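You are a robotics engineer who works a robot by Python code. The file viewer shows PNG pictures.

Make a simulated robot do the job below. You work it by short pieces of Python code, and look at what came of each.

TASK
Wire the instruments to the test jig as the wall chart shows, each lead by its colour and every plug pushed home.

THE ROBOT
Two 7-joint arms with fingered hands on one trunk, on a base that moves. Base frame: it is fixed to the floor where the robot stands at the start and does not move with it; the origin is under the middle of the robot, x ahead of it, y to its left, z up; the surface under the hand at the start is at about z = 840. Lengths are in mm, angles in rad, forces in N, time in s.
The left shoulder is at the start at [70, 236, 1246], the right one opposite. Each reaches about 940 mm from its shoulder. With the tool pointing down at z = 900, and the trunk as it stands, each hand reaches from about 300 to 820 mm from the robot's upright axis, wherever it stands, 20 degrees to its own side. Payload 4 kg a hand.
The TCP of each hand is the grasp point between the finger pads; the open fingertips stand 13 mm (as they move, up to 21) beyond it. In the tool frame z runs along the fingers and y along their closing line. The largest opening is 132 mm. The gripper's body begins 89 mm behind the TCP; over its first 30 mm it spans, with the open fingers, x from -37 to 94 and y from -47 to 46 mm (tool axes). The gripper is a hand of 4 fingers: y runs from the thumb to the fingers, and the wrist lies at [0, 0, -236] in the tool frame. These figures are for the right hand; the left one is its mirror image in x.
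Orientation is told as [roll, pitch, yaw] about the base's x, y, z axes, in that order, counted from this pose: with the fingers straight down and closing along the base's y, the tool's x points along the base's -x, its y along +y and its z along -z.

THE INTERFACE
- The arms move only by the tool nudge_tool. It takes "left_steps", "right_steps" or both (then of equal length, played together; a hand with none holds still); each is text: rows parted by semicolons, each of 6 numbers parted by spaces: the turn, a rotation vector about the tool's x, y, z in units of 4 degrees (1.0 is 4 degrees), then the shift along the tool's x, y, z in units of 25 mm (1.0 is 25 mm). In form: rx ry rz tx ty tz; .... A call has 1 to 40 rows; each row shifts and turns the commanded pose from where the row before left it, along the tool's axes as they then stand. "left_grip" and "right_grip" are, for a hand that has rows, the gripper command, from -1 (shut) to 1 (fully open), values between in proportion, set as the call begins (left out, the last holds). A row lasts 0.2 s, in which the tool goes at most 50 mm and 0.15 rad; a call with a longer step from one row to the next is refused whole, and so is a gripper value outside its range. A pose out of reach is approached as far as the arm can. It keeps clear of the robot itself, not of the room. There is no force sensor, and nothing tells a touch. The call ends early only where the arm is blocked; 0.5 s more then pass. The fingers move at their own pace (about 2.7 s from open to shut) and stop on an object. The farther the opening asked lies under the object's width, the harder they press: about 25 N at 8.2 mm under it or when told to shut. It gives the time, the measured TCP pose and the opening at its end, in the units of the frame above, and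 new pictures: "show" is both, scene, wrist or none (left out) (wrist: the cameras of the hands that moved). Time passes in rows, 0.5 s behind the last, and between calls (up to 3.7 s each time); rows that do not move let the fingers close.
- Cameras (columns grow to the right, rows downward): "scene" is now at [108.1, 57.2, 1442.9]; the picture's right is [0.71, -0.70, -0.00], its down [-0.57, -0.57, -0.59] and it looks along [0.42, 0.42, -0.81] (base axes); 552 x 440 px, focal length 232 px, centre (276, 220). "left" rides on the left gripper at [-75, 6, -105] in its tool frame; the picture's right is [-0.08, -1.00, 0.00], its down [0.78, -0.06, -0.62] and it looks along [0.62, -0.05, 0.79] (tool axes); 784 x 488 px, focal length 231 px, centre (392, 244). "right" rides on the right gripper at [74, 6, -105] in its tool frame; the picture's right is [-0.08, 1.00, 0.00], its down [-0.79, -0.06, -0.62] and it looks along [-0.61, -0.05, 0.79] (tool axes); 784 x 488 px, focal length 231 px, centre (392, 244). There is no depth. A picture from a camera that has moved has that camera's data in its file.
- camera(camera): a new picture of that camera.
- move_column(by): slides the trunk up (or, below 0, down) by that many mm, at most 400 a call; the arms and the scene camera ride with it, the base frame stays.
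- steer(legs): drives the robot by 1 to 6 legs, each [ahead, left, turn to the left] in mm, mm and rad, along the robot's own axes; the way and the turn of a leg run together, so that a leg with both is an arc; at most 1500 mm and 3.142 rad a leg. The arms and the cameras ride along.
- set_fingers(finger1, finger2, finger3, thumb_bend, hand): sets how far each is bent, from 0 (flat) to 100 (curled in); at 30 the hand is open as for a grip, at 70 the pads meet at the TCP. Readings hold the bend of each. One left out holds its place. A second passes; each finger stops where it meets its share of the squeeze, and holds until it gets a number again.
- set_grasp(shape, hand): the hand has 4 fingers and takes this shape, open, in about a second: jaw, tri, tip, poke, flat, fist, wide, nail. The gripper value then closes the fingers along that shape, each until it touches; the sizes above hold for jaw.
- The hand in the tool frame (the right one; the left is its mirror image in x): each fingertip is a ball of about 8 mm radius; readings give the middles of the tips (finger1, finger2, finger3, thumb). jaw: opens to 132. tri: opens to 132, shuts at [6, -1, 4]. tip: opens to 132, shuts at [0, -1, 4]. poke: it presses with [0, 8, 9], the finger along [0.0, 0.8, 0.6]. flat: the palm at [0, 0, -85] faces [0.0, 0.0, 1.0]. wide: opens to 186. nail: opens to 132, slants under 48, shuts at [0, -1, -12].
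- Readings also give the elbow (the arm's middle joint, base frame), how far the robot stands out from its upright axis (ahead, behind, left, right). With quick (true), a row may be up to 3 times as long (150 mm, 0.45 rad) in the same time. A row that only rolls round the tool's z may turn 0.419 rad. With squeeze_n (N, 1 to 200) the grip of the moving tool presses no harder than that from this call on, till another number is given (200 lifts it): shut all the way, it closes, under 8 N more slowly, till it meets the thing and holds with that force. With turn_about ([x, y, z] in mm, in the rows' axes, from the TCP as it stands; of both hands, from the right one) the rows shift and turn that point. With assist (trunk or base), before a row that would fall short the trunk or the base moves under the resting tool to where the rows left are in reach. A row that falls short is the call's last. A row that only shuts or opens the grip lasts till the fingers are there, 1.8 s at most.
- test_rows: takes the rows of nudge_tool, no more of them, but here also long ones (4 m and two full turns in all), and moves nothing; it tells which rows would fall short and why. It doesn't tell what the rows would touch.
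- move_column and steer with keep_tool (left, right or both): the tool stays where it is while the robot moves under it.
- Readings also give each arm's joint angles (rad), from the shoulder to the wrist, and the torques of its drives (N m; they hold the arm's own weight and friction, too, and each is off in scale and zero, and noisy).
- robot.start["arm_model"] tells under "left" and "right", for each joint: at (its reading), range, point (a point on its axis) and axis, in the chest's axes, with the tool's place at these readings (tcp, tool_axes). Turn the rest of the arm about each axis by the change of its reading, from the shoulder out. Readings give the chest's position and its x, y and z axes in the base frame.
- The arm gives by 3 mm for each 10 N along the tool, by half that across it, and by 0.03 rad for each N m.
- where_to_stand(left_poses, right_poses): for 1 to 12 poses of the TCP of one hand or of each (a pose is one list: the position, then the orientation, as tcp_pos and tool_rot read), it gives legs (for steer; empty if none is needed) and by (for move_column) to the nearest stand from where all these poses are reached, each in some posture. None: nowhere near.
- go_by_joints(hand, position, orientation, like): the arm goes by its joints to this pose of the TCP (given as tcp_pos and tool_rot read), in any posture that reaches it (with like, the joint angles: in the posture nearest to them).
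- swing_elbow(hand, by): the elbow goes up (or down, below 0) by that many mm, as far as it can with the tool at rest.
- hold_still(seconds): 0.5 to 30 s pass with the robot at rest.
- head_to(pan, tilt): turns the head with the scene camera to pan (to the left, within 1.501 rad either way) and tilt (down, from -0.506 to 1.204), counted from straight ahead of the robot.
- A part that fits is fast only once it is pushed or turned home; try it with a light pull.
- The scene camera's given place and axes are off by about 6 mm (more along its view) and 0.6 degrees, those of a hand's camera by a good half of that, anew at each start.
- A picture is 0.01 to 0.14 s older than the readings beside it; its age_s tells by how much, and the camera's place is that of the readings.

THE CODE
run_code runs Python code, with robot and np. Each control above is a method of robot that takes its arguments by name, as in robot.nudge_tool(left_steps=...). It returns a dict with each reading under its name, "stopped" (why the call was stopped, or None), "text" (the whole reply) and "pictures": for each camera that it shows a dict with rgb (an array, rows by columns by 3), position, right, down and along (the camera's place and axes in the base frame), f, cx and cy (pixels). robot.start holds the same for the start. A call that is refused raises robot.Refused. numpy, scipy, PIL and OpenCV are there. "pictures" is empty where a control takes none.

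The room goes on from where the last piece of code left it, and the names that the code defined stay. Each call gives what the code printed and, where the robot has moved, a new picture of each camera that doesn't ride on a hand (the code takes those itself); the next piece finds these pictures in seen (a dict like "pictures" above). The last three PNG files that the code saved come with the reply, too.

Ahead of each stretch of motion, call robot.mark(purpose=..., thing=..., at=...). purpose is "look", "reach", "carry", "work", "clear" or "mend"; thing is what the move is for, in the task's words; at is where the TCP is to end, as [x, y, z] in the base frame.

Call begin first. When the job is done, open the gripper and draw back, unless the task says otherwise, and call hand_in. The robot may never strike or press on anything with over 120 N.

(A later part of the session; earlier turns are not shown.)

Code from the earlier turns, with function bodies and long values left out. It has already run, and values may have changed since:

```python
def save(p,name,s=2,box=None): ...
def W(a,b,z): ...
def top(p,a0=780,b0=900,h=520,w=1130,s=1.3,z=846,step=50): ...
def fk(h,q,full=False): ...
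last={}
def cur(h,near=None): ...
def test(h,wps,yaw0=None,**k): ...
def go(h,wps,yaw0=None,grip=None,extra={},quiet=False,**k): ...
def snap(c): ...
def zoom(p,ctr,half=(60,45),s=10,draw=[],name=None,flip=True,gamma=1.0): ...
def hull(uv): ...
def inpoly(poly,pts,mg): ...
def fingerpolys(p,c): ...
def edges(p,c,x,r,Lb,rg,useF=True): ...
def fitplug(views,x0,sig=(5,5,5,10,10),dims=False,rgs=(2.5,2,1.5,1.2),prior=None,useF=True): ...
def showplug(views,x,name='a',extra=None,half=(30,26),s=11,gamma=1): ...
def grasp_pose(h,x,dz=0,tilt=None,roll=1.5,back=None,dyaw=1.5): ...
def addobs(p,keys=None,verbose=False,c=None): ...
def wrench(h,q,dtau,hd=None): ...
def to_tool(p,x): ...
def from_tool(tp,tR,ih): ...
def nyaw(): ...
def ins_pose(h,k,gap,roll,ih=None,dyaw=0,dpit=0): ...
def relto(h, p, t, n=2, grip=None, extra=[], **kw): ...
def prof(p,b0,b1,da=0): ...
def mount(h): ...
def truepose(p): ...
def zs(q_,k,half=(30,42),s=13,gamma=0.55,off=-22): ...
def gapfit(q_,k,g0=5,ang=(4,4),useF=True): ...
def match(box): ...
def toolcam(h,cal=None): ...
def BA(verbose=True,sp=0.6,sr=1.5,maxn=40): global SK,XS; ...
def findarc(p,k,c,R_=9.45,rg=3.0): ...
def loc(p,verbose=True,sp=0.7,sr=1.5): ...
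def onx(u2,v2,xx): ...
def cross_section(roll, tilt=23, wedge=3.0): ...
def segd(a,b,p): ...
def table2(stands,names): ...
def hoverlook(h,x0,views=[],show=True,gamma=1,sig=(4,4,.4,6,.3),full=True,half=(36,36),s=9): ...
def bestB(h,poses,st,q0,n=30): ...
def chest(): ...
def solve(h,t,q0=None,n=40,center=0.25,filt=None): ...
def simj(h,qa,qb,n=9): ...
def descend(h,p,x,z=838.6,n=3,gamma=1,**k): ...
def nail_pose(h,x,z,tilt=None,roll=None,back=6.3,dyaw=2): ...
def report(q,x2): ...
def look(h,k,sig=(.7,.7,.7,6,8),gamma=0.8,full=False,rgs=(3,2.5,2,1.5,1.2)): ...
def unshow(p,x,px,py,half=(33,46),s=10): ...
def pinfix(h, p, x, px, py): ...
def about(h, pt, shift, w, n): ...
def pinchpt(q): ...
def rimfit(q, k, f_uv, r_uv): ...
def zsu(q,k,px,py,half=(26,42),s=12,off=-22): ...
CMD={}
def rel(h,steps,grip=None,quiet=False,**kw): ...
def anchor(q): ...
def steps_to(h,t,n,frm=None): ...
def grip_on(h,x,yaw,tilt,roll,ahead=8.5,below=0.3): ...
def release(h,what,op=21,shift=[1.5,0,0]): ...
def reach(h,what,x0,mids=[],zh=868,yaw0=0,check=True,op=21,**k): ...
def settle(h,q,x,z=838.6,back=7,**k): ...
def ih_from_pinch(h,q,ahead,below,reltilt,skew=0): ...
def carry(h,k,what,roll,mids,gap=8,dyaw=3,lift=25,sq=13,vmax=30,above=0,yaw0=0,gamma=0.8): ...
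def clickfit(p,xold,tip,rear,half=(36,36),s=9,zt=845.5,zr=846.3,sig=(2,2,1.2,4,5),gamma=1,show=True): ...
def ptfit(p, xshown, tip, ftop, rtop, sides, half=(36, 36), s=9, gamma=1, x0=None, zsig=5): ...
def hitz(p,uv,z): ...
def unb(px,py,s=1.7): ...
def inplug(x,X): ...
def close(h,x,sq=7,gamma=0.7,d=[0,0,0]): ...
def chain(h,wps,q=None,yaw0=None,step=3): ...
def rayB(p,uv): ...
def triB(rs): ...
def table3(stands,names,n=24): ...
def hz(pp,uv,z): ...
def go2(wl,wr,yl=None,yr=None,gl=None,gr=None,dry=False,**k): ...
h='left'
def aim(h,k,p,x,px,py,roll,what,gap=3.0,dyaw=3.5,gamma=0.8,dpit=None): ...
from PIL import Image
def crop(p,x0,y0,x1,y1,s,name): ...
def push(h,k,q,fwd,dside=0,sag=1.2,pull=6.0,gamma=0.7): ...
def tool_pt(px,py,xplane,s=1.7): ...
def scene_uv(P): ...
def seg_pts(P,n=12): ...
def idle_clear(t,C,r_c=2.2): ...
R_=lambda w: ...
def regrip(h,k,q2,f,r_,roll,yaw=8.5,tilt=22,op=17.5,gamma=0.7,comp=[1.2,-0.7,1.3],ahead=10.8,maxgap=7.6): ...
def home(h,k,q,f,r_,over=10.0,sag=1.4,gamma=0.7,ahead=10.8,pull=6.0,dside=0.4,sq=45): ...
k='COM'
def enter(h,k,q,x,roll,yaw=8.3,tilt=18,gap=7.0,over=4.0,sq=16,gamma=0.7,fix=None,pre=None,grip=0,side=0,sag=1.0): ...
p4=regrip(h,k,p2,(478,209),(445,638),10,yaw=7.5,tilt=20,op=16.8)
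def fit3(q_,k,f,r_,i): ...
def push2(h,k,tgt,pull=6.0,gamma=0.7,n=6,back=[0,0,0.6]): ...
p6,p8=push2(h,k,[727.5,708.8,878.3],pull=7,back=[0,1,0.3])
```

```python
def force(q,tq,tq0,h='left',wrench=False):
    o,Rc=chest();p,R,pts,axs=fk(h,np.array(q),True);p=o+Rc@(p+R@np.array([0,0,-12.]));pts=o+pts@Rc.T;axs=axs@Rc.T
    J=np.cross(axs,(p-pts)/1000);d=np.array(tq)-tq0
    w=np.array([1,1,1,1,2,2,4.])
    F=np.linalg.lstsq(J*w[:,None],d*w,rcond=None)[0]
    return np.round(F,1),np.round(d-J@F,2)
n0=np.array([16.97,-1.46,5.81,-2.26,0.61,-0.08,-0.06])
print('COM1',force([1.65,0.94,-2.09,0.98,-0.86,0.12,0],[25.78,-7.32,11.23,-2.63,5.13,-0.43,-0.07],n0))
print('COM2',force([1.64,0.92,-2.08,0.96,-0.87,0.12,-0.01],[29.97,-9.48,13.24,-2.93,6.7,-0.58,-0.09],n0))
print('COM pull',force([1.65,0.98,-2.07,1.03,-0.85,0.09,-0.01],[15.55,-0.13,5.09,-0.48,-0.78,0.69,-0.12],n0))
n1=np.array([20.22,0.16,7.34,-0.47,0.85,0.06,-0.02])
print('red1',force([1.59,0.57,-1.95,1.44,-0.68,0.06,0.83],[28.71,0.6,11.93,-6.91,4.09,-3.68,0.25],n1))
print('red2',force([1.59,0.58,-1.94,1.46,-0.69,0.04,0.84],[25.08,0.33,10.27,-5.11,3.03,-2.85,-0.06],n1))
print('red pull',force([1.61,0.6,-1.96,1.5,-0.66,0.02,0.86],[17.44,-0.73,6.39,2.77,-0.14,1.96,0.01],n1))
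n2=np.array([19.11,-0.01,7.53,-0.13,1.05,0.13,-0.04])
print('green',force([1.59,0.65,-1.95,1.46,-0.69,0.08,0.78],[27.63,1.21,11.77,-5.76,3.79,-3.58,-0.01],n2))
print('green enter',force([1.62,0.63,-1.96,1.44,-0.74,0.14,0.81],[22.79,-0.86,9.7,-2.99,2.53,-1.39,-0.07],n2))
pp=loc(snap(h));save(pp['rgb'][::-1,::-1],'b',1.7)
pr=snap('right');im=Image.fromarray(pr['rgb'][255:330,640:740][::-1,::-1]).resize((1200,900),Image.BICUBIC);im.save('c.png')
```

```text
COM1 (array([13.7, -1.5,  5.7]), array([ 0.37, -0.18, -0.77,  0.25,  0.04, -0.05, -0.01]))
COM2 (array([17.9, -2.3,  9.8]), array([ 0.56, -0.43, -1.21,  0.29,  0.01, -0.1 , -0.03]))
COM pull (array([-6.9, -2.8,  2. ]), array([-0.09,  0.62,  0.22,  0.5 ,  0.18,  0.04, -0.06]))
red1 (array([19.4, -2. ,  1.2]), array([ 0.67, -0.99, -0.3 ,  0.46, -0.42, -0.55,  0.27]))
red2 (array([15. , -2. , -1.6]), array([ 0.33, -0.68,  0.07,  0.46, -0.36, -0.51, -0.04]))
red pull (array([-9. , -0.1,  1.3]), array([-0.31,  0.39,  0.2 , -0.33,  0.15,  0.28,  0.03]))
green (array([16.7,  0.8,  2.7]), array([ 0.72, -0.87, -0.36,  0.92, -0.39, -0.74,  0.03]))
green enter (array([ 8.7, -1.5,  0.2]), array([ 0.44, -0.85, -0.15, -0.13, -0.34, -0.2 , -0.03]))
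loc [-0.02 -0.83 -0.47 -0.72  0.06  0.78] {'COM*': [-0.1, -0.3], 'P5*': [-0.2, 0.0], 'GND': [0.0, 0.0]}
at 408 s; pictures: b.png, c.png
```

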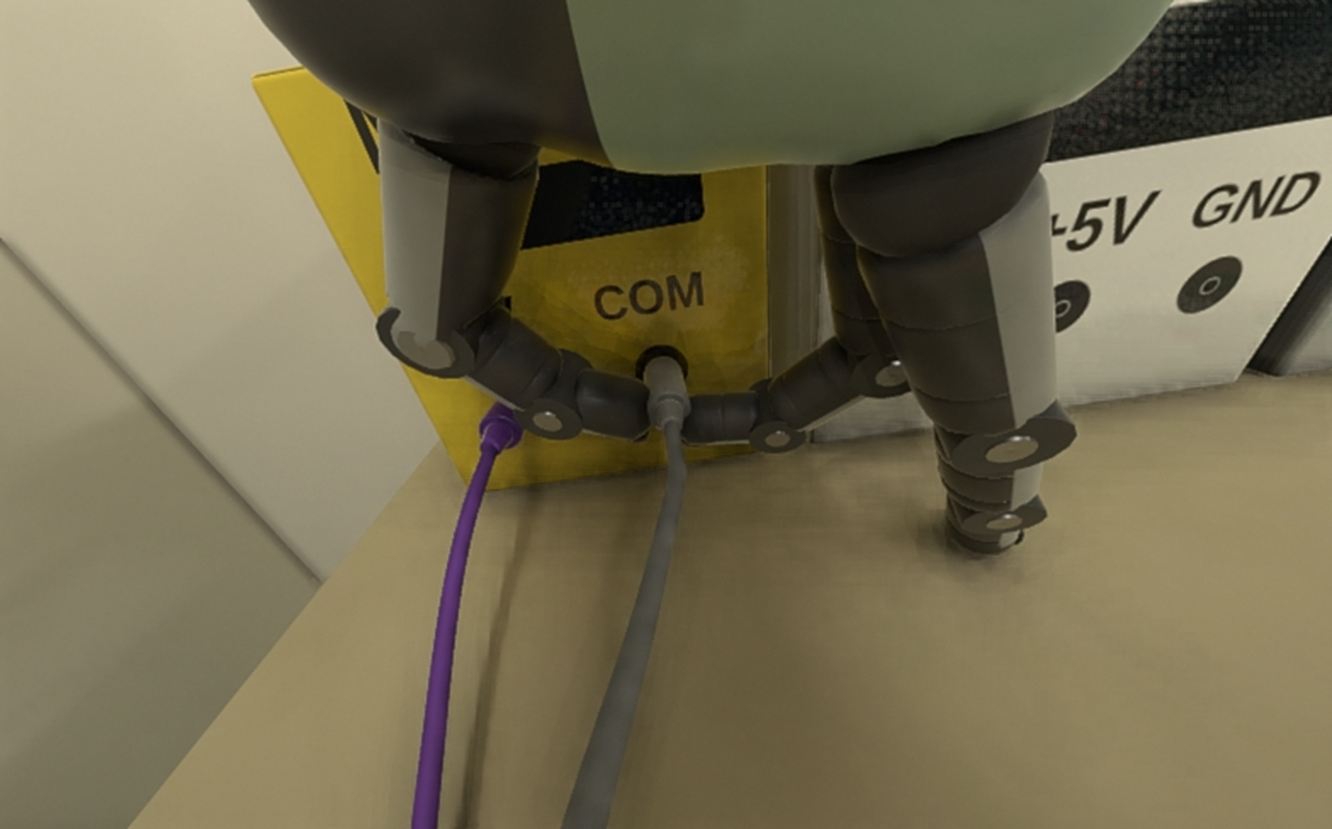

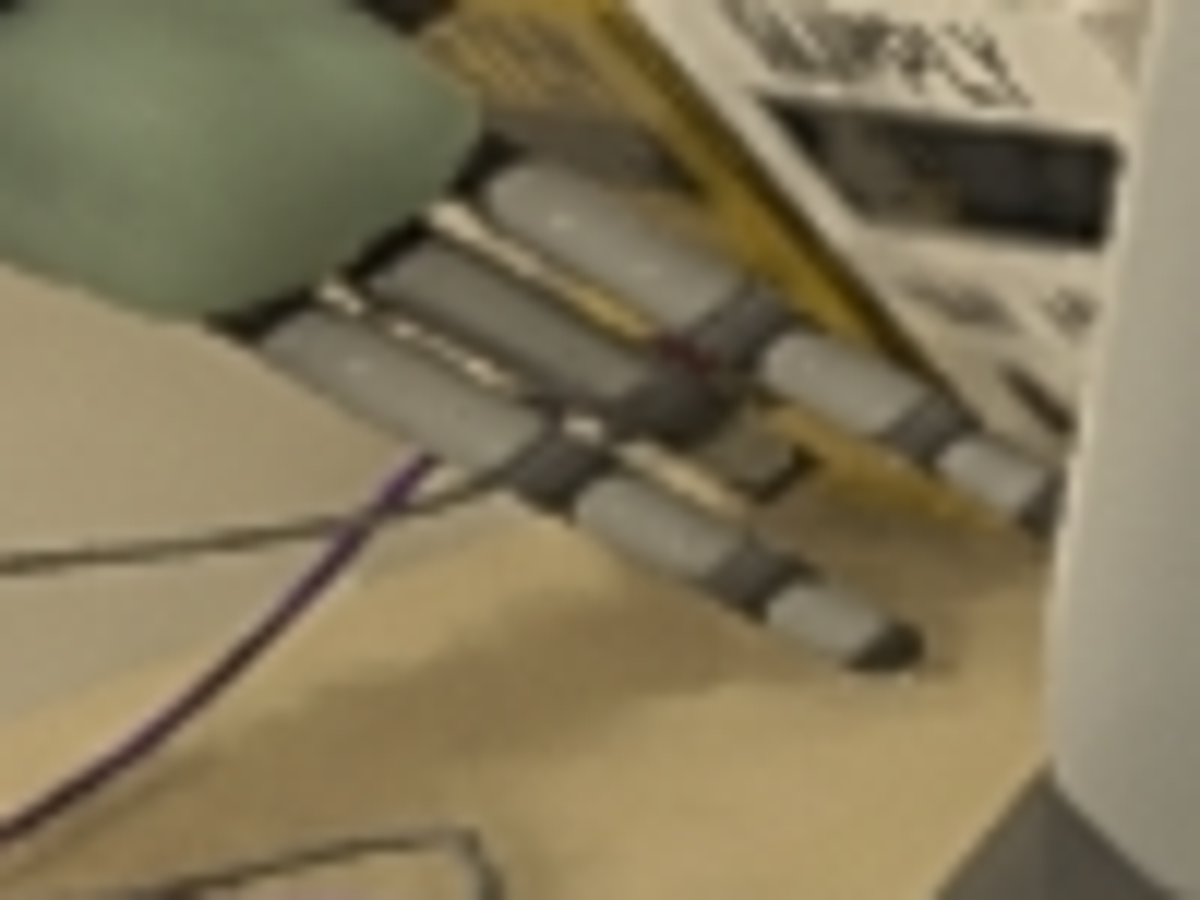

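```python
from scipy.optimize import nnls
def jacP(q,h='left'):
    o,Rc=chest();p,R,pts,axs=fk(h,np.array(q),True);p=o+Rc@(p+R@np.array([0,0,-12.]));pts=o+pts@Rc.T;axs=axs@Rc.T
    return np.cross(axs,(p-pts)/1000)
DATA=[([1.65,0.94,-2.09,0.98,-0.86,0.12,0],[25.78,-7.32,11.23,-2.63,5.13,-0.43,-0.07],n0,[13.3,-4.5,4.8]),
([1.64,0.92,-2.08,0.96,-0.87,0.12,-0.01],[29.97,-9.48,13.24,-2.93,6.7,-0.58,-0.09],n0,[17.1,-5.95,6.1]),
([1.65,0.98,-2.07,1.03,-0.85,0.09,-0.01],[15.55,-0.13,5.09,-0.48,-0.78,0.69,-0.12],n0,[-4.9,1.2,1.45]),
([1.59,0.57,-1.95,1.44,-0.68,0.06,0.83],[28.71,0.6,11.93,-6.91,4.09,-3.68,0.25],n1,[718.54-709.47,231.57-231.16,876.57-873.36]),
([1.59,0.58,-1.94,1.46,-0.69,0.04,0.84],[25.08,0.33,10.27,-5.11,3.03,-2.85,-0.06],n1,[8.5,0.9,3.1]),
([1.61,0.6,-1.96,1.5,-0.66,0.02,0.86],[17.44,-0.73,6.39,2.77,-0.14,1.96,0.01],n1,[-4.4,-0.3,0.2]),
([1.59,0.65,-1.95,1.46,-0.69,0.08,0.78],[27.63,1.21,11.77,-5.76,3.79,-3.58,-0.01],n2,[9.5,0.9,4.6]),
([1.62,0.63,-1.96,1.44,-0.74,0.14,0.81],[22.79,-0.86,9.7,-2.99,2.53,-1.39,-0.07],n2,[3.6,0,1.4])]
A_=np.vstack([(jacP(q)*(np.array(tq)-t0)[:,None]).T for q,tq,t0,d in DATA]);b_=np.concatenate([d for *_,d in DATA])
lam=0.6;CK,_=nnls(np.vstack([A_,lam*np.eye(7)]),np.r_[b_,lam*np.array([0.8,0.8,0.8,1.5,2,2,2])]);print(CK);print(np.round((A_@CK-b_).reshape(-1,3),1))
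def comp(q=None):
    J=jacP(last['left_joint angles'] if q is None else q);return J.T@np.diag(CK)@J
print(np.round(comp(),2));print(np.round(comp(DATA[4][0]),2))
```

```text
[0.17 1.1  0.   1.39 7.28 3.15 2.  ]
[[-1.3 -0.5 -0.4]
 [-0.8 -0.8 -0.1]
 [ 1.3 -1.5 -3.1]
 [ 0.8 -0.4  1.6]
 [-1.5 -0.7  0.1]
 [ 0.2 -1.1 -1.9]
 [-0.5  0.4 -0.5]
 [ 0.7 -0.7  0.6]]
[[ 0.72 -0.28  0.27]
 [-0.28  0.82  0.05]
 [ 0.27  0.05  0.17]]
[[ 0.53  0.1   0.23]
 [ 0.1   0.92 -0.21]
 [ 0.23 -0.21  0.23]]
at 408 s; pictures: none, as the robot has not moved
```

```python
tgt=np.array([727.0,709.8,874.6]);d=tgt-CMD[h][0];rel(h,[d/6]*6)
q6=loc(snap(h),False);print(truepose(q6)[0],force(last['left_joint angles'],last['left_joint torques'],n0))
save(zs(q6,k,(26,42),12,0.7),'a',1)
```

```text
left t 409.8 pose [715.  714.8 869.3  -7.3  19.7  10. ] open 89.5 q [ 1.62  0.92 -2.06  0.93 -0.86  0.13 -0.02] elbow [ 333.  626. 1245.] stopped None
   tips [[-22.6, 89.3, -2.5], [0.3, 10.1, -11.7], [23.2, 95.3, -6.0], [-0.7, -12.5, -15.3]] tq [24.97, -6.52, 10.49, -1.49, 4.79, -0.15, -0.07]
[714.81 715.42 869.89] (array([11.9, -2.1,  5.3]), array([ 0.43,  0.36, -0.82,  0.88,  0.21, -0.03, -0.01]))
at 410 s; pictures: scene, a.png
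```

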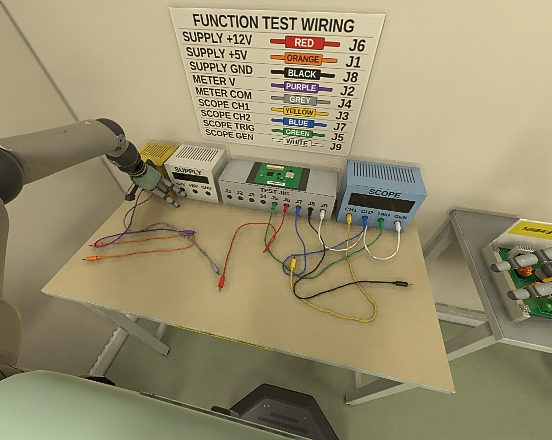

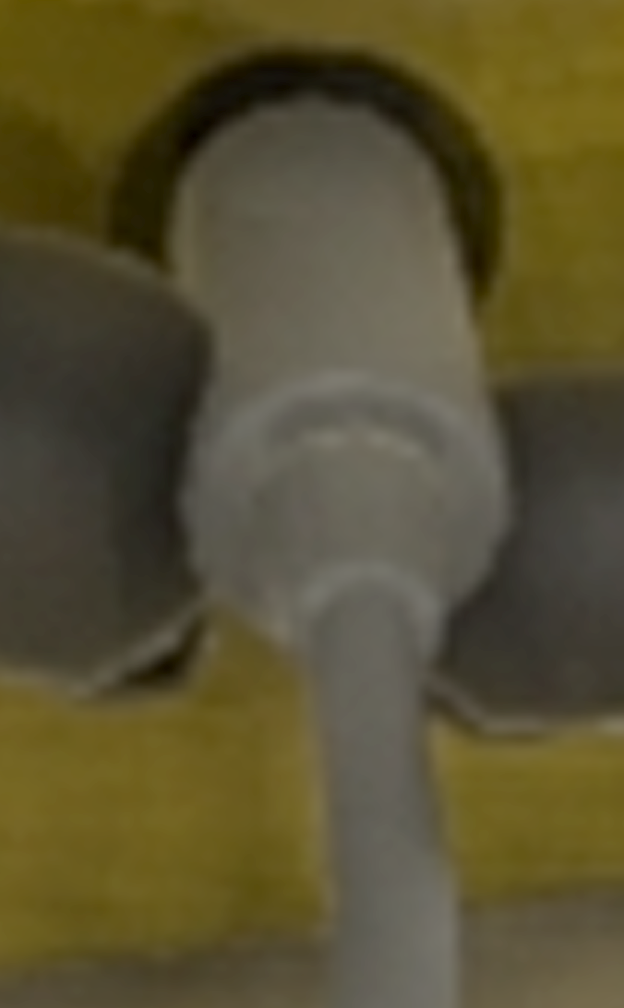

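```python
xr=rimfit(q6,k,zsu(q6,k,312,98,(26,42)),zsu(q6,k,348,385,(26,42)))
tp=truepose(q6)[0];d=tp+[-7,1,0.8]-CMD[h][0];rel(h,[d/3]*3)
q8=loc(snap(h),False);print(truepose(q8)[0],force(last['left_joint angles'],last['left_joint torques'],n0))
save(np.hstack([zs(q_,k,(26,42),12,0.7) for q_ in (q6,q8)]),'a',1)
s_=snap('scene');save(top(s_,a0=660,b0=640,h=320,w=540,s=2.6),'b',1)
```

```text
gap -2.0 yaw 0.7 pitch 1.2 res [ 0.18 -0.01  0.    0.  ]
left t 410.9 pose [712.7 714.9 869.5  -7.7  20.3  10. ] open 89.5 q [ 1.63  0.96 -2.05  1.   -0.85  0.1  -0.02] elbow [ 327.  636. 1246.] stopped None
   tips [[-22.6, 89.3, -2.5], [0.3, 10.2, -10.7], [23.2, 95.3, -6.0], [-0.7, -12.5, -15.3]] tq [14.18, 0.06, 3.92, -0.5, -1.56, 0.99, -0.09]
[713.21 714.41 869.93] (array([-9.2, -3.3,  0.9]), array([ 0.02,  0.3 , -0.07,  0.09,  0.12,  0.14, -0.03]))
at 411 s; pictures: scene, a.png, b.png
```

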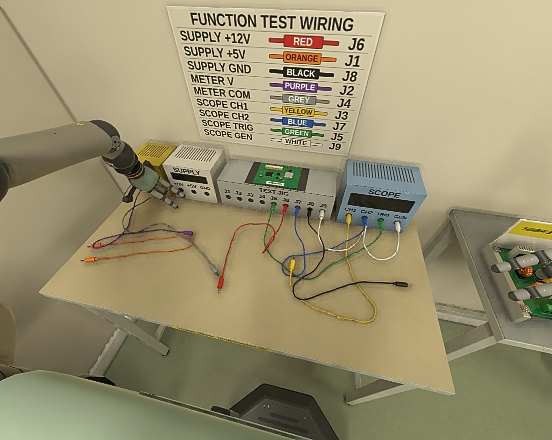

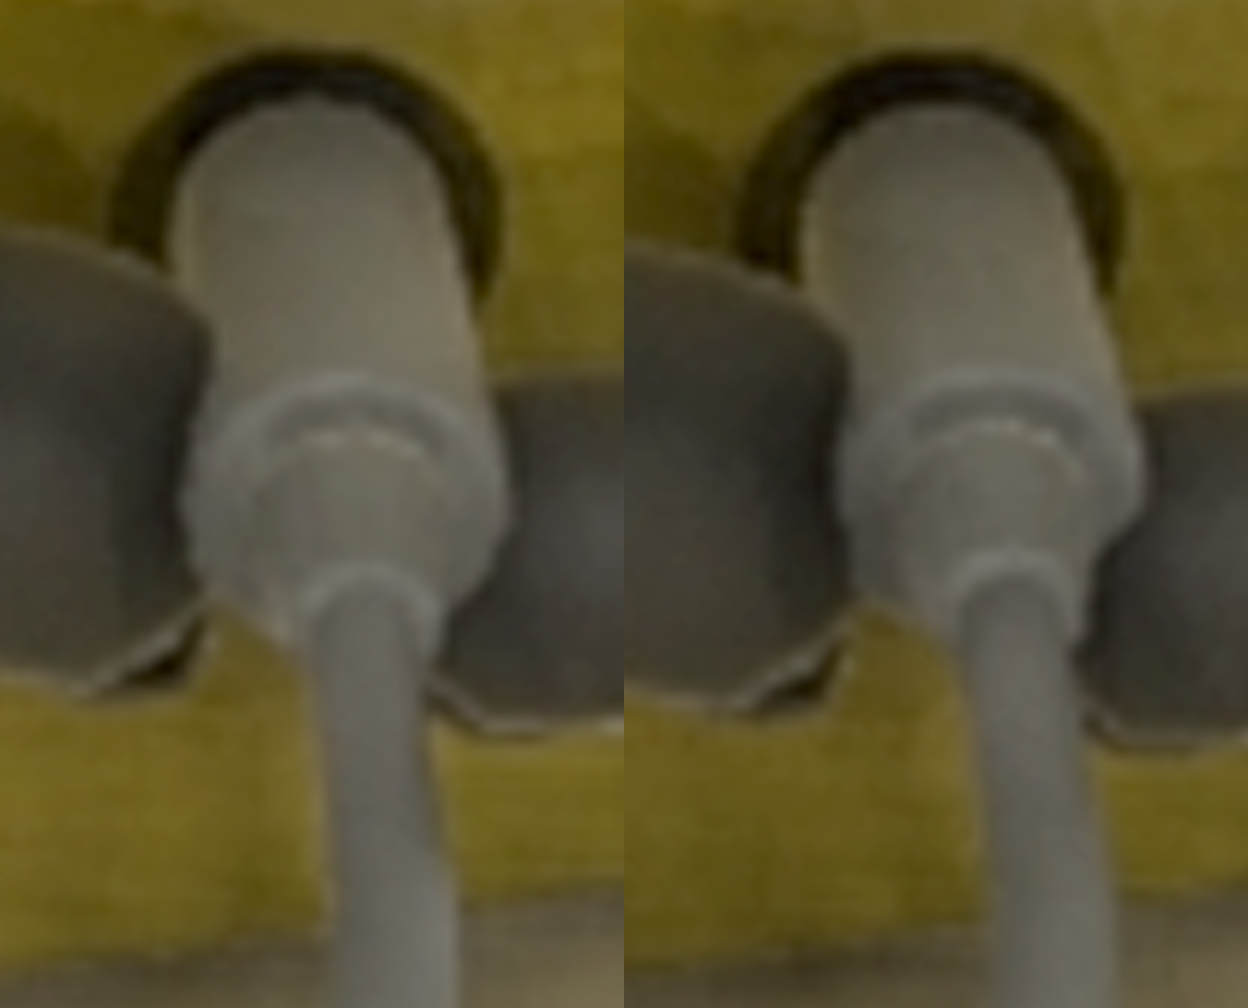

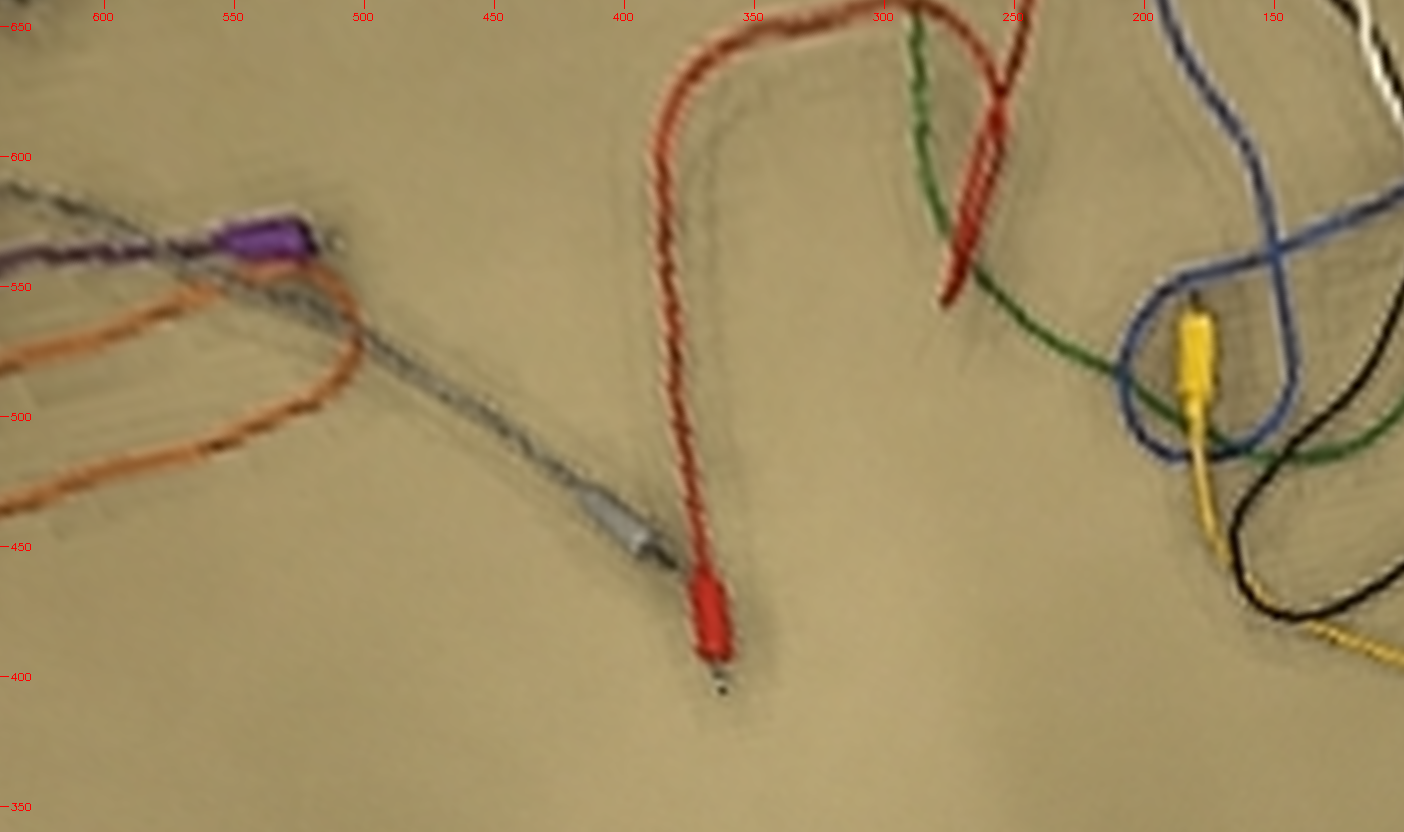

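```python
x0=np.array([466,402.5,846.3,-128,1.0])
g=nail_pose(h,x0,876,dyaw=4);print(g)
c0=cur(h,0)
wp=[c0+[-22,-2,44,0,0,-2],[600,620,960,-35,17,2],[505,460,935,-105,16,-3],g]
r=test(h,wp,yaw0=0,wmax=0.146)
if r['text'].startswith('every row'):
    release(h,'grey plug',op=16.5,shift=[5,-0.5,0])
    robot.mark(purpose='reach',thing='grey plug',at=W(g[0],g[1],838.5).tolist())
    go(h,wp,yaw0=0,wmax=0.146,grip=20)
    p,x=hoverlook(h,x0,sig=(6,6,.4,8,.3))
```

```text
[ 466.81  405.96  876.   -132.     16.     -3.  ]
18 rows
every row is in reach
left fingertips at the last pose, as now bent (base frame): [[230.0, 591.0, 877.0], [296.0, 542.0, 887.0], [208.0, 553.0, 894.0], [317.0, 534.0, 890.0]]
left t 416.4 pose [ 466.8  407.5  874.5 -132.1   15.9   -3.2] open 20.2 q [ 1.84  0.92 -2.16  1.87 -1.17  0.33 -1.38] elbow [ 327.  629. 1287.] stopped None
   tips [[-23.0, 100.3, -10.7], [0.4, 17.8, -11.3], [23.3, 101.2, -12.9], [-0.2, -19.8, -12.7]] tq [14.72, -2.24, 6.29, -0.57, 0.03, 0.42, -0.05]
loc [0. 0. 0. 0. 0. 0.] {}
plug [ 465.9   398.69  846.58 -130.67    1.11] [0.25 0.3  0.34 0.32 0.29] vs guess [-0.1  -3.81  0.28 -2.67  0.11]
at 416 s; pictures: scene, a.png, b.png
```

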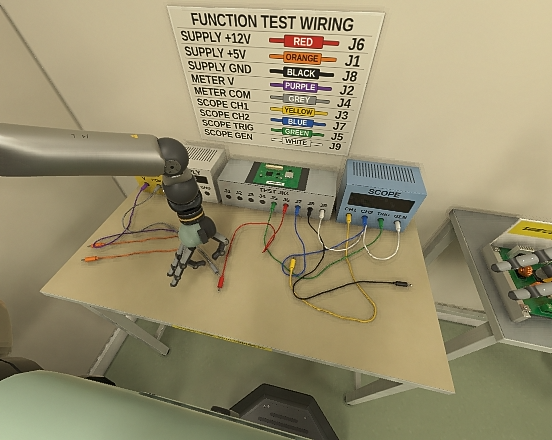

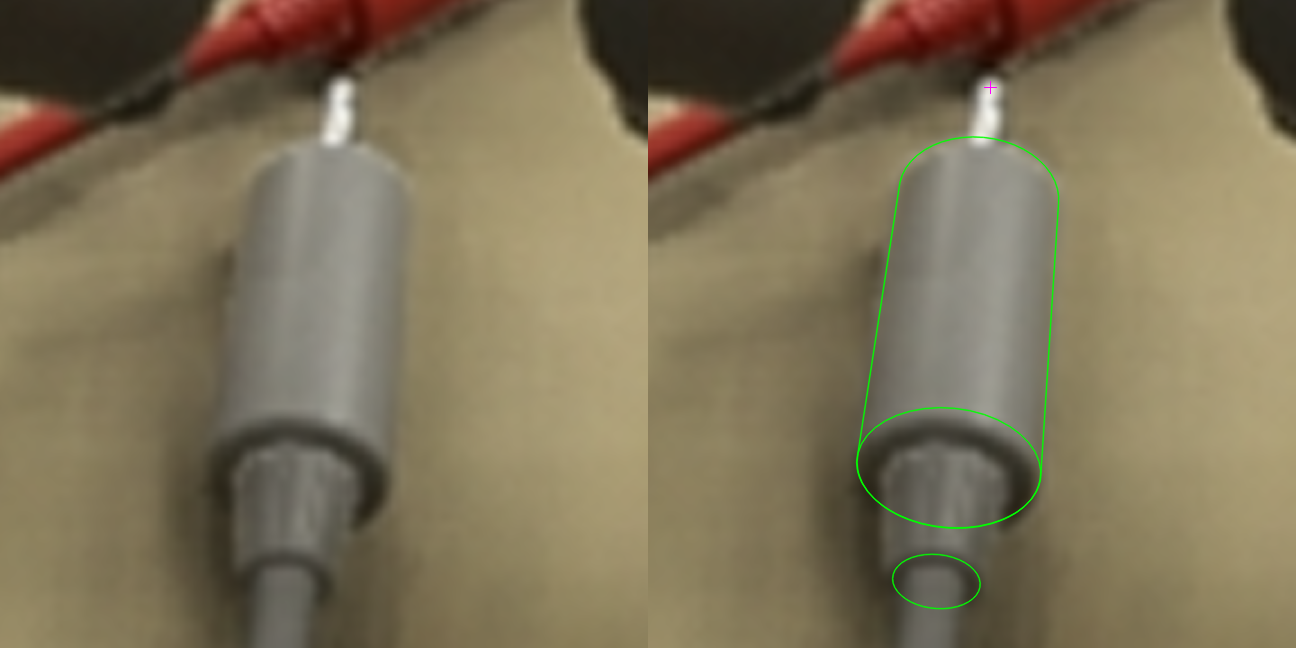

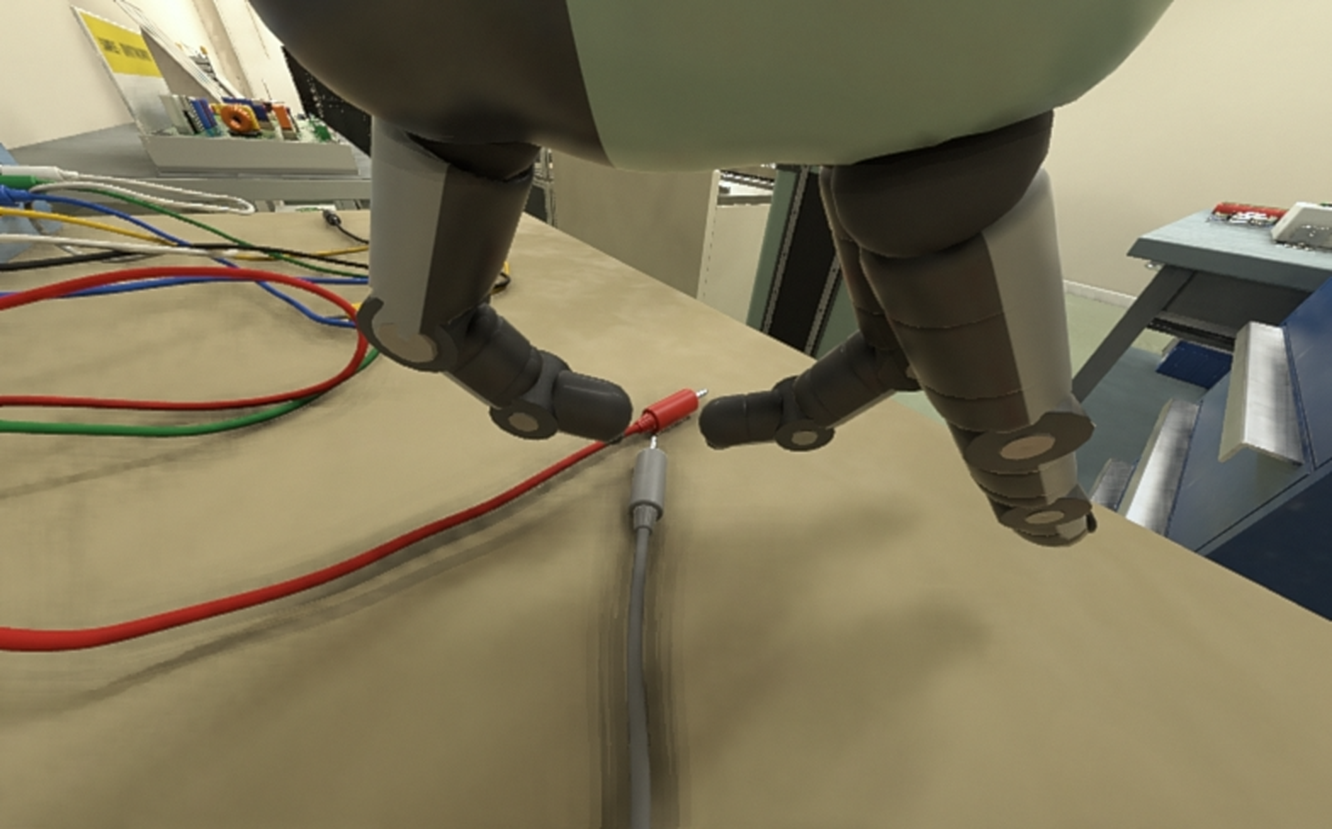

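```python
q_,x2=descend(h,p,x,z=838.6,back=7.3,dyaw=6,roll=2.2)
save(q_['rgb'][::-1,::-1],'b',1.7)
```

```text
delta [  1.08  -3.22 -36.2 ] [-0.66 -0.73 -4.49]
left t 417.5 pose [ 468.   404.3  840.6 -136.5   15.4   -2.2] open 20.2 q [ 1.76  0.89 -2.18  1.83 -1.1   0.28 -1.46] elbow [ 339.  620. 1276.] stopped None
   tips [[-23.0, 100.3, -10.7], [0.4, 17.8, -11.3], [23.3, 101.2, -12.9], [-0.2, -19.8, -12.7]] tq [15.57, -1.47, 6.22, 0.14, -0.08, 0.2, 0.02]
true [468.36 404.77 839.51] plug [ 466.47  400.8   846.79 -130.43    1.29] ahead of pinch 7.2 side -0.3 below 4.3 skew -6.1
at 417 s; pictures: scene, a.png, b.png
```

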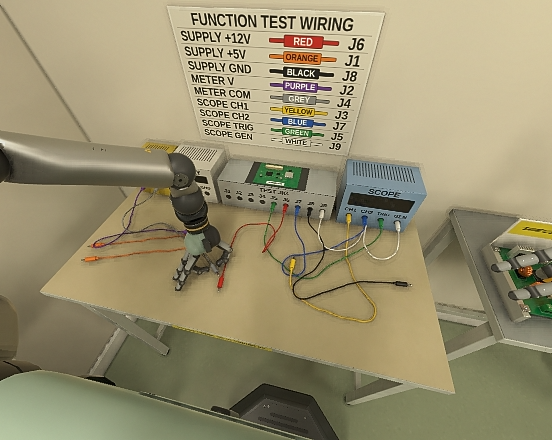

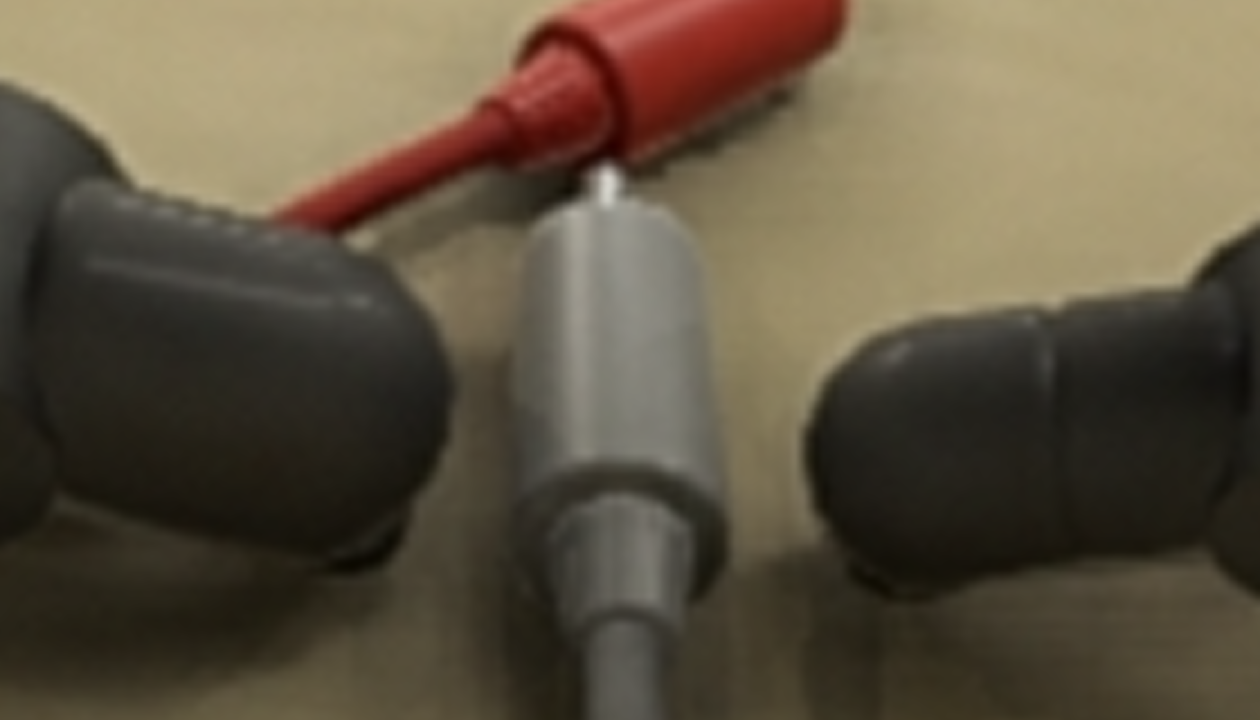

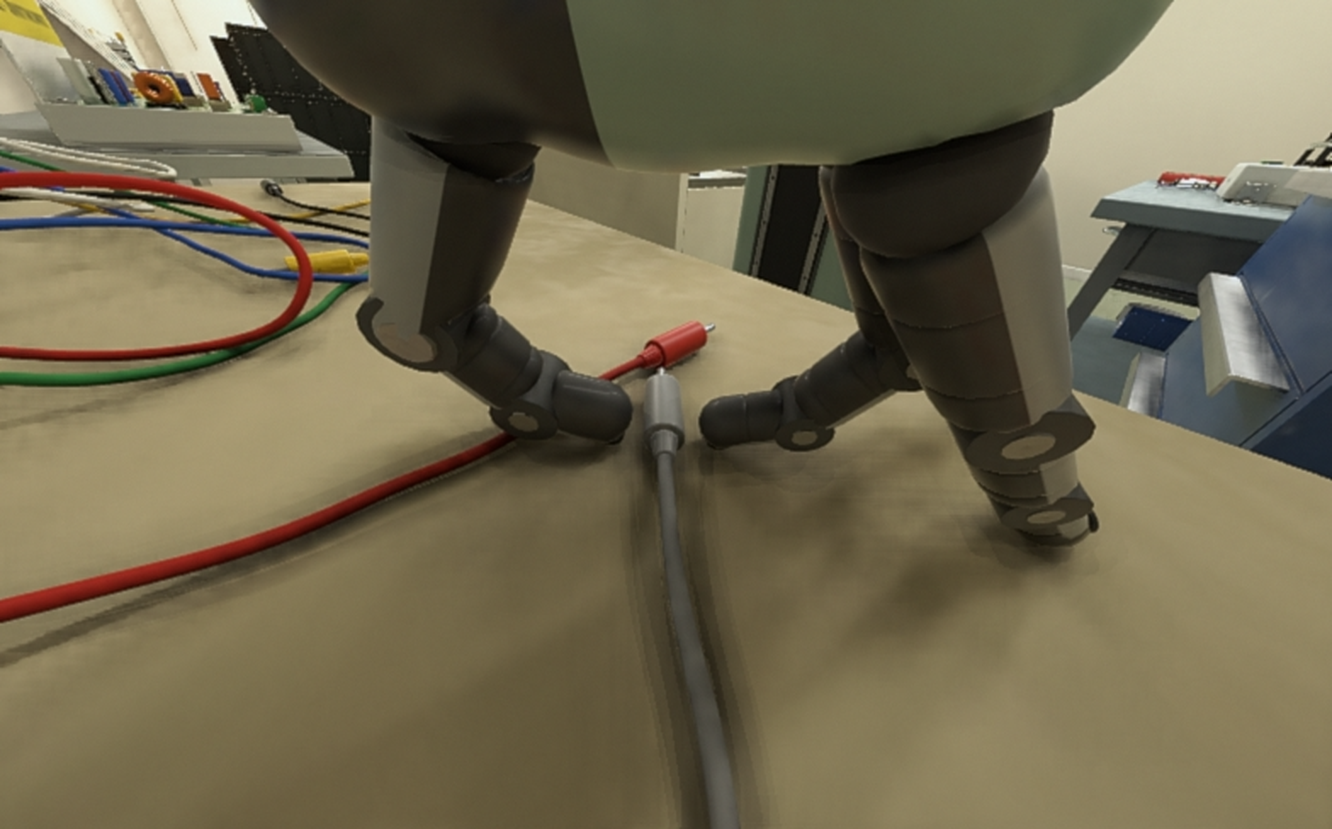

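```python
q_,x=close(h,x2,d=[0,0,-1.0])
k='J4';t=ins_pose(h,k,8,-21,dyaw=-3,dpit=-1);print(t)
c0=cur(h,-130)
wp=[c0+[0,0,25,0,0,0],[462,425,990,-110,20,-3],[462,445,1150,-70,38,-3],[480,400,1110,-45,36,-6],[570,335,1010,-20,26,-14],t+[-30,0,25,0,0,0],t]
chain(h,wp,yaw0=-130,step=3)
```

```text
left t 418.3 pose [ 467.9  404.3  841.  -136.6   15.6   -2.3] open 8.6 q [ 1.76  0.89 -2.18  1.83 -1.11  0.28 -1.46] elbow [ 339.  621. 1274.] stopped None
   tips [[-23.0, 100.3, -10.7], [0.5, 11.9, -10.1], [23.3, 101.2, -12.9], [-0.1, -15.0, -12.1]] tq [15.33, -1.04, 6.12, 0.15, 0.03, 0.33, -0.06]
true [468.26 404.84 839.88] plug [ 467.18  401.23  847.09 -131.23    2.01] ahead of pinch 6.0 side -0.3 below 3.7 skew -5.3 rel tilt 13.4
[687.09 317.26 879.12  -9.19  14.48 -21.  ]
[ 468.  405.  866. -136.   16.   -2.] [ 1.8   0.91 -2.15  1.85 -1.16  0.31 -1.46] 0.3 [ 334.  621. 1284.]
[ 463.  422.  971. -114.   20.   -3.] [ 2.08  1.08 -2.16  1.94 -1.26  0.5  -1.13] 0.2 [ 273.  658. 1323.]
[ 462.  433. 1058.  -93.   28.   -3.] [ 2.29  1.27 -2.12  1.97 -1.34  0.65 -0.84] 0.13 [ 211.  688. 1319.]
[ 462.  443. 1138.  -72.   37.   -3.] [ 2.33  1.47 -1.87  2.03 -1.4   0.68 -0.48] 0.06 [ 155.  708. 1284.]
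[ 477.  408. 1117.  -50.   36.   -5.] [ 2.1   1.52 -1.66  2.26 -1.23  0.42  0.1 ] 0.24 [ 145.  711. 1269.]
[ 540.  357. 1043.  -28.   29.  -11.] [ 1.94  1.24 -1.77  2.19 -1.08  0.1   0.58] 0.32 [ 237.  683. 1292.]
[618. 325. 952. -14.  20. -18.] [ 1.75  0.94 -1.86  1.83 -0.94  0.09  0.73] 0.52 [ 329.  627. 1279.]
[687. 317. 879.  -9.  14. -21.] [ 1.59  0.71 -1.87  1.39 -0.87  0.23  0.64] 0.6 [ 384.  568. 1242.]
at 418 s; pictures: scene, a.png
```

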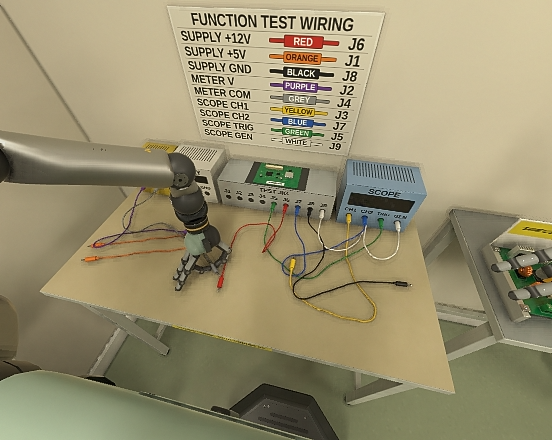

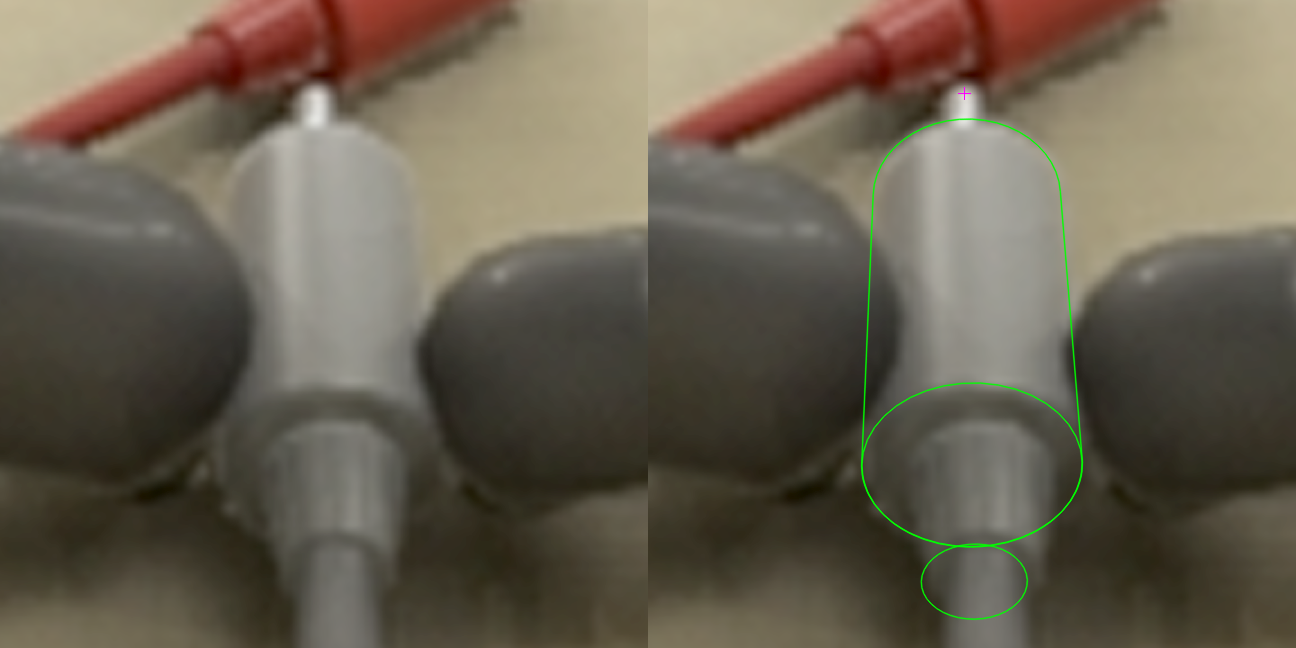

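```python
wp=[c0+[0,0,8,0,0,0],c0+[0,0,28,0,0,0],[462,410,990,-110,20,-3],[468,415,1140,-68,38,-3],[490,378,1100,-42,35,-6],[575,330,1005,-20,26,-14],t+[-30,0,25,0,0,0],t]
r=test(h,wp,yaw0=-130,wmax=0.146,vmax=28)
if r['text'].startswith('every row'):
    robot.mark(purpose='carry',thing='grey plug to J4',at=W(*t[:3]).tolist())
    go(h,wp,yaw0=-130,grip=0,extra=dict(squeeze_n=13),wmax=0.146,vmax=28)
    p,x,e=look(h,k,full=True)
    save(top(snap('scene')),'c',1)
```

```text
26 rows
every row is in reach
left fingertips at the last pose, as now bent (base frame): [[538.0, 429.0, 917.0], [545.0, 516.0, 890.0], [581.0, 440.0, 930.0], [540.0, 542.0, 882.0]]
left t 424.0 pose [687.9 319.  876.9  -9.2  14.4 -21.3] open 5.2 q [ 1.65  0.7  -2.    1.41 -0.78  0.27  0.7 ] elbow [ 385.  568. 1258.] stopped None
   tips [[-22.8, 77.5, 3.4], [0.1, 10.2, -11.4], [22.7, 78.6, 4.2], [-0.6, -13.6, -11.6]] tq [18.63, -0.54, 7.2, -0.67, 0.65, 0.23, -0.02]
loc [-0.43  0.35  1.   -1.01 -0.17  0.68] {'J1': [0.0, -0.0], 'J3': [-0.0, -0.0], 'J4*': [0.0, -0.0], 'J5*': [-0.0, 0.1], 'J7*': [-0.2, 0.1]}
moved in hand [-0.65  0.15  0.49 -0.15  6.45] sd [0.44 0.19 0.36 0.4  0.85]
true [688.81 318.67 876.71] plug [692.21 322.33 883.32  -4.13   5.33] ahead of pinch 5.4 side -0.3 below 4.1 skew -2.8 rel tilt 7.5
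tip - socket [-7.03  1.59  0.96]
at 424 s; pictures: scene, a.png, b.png, c.png
```

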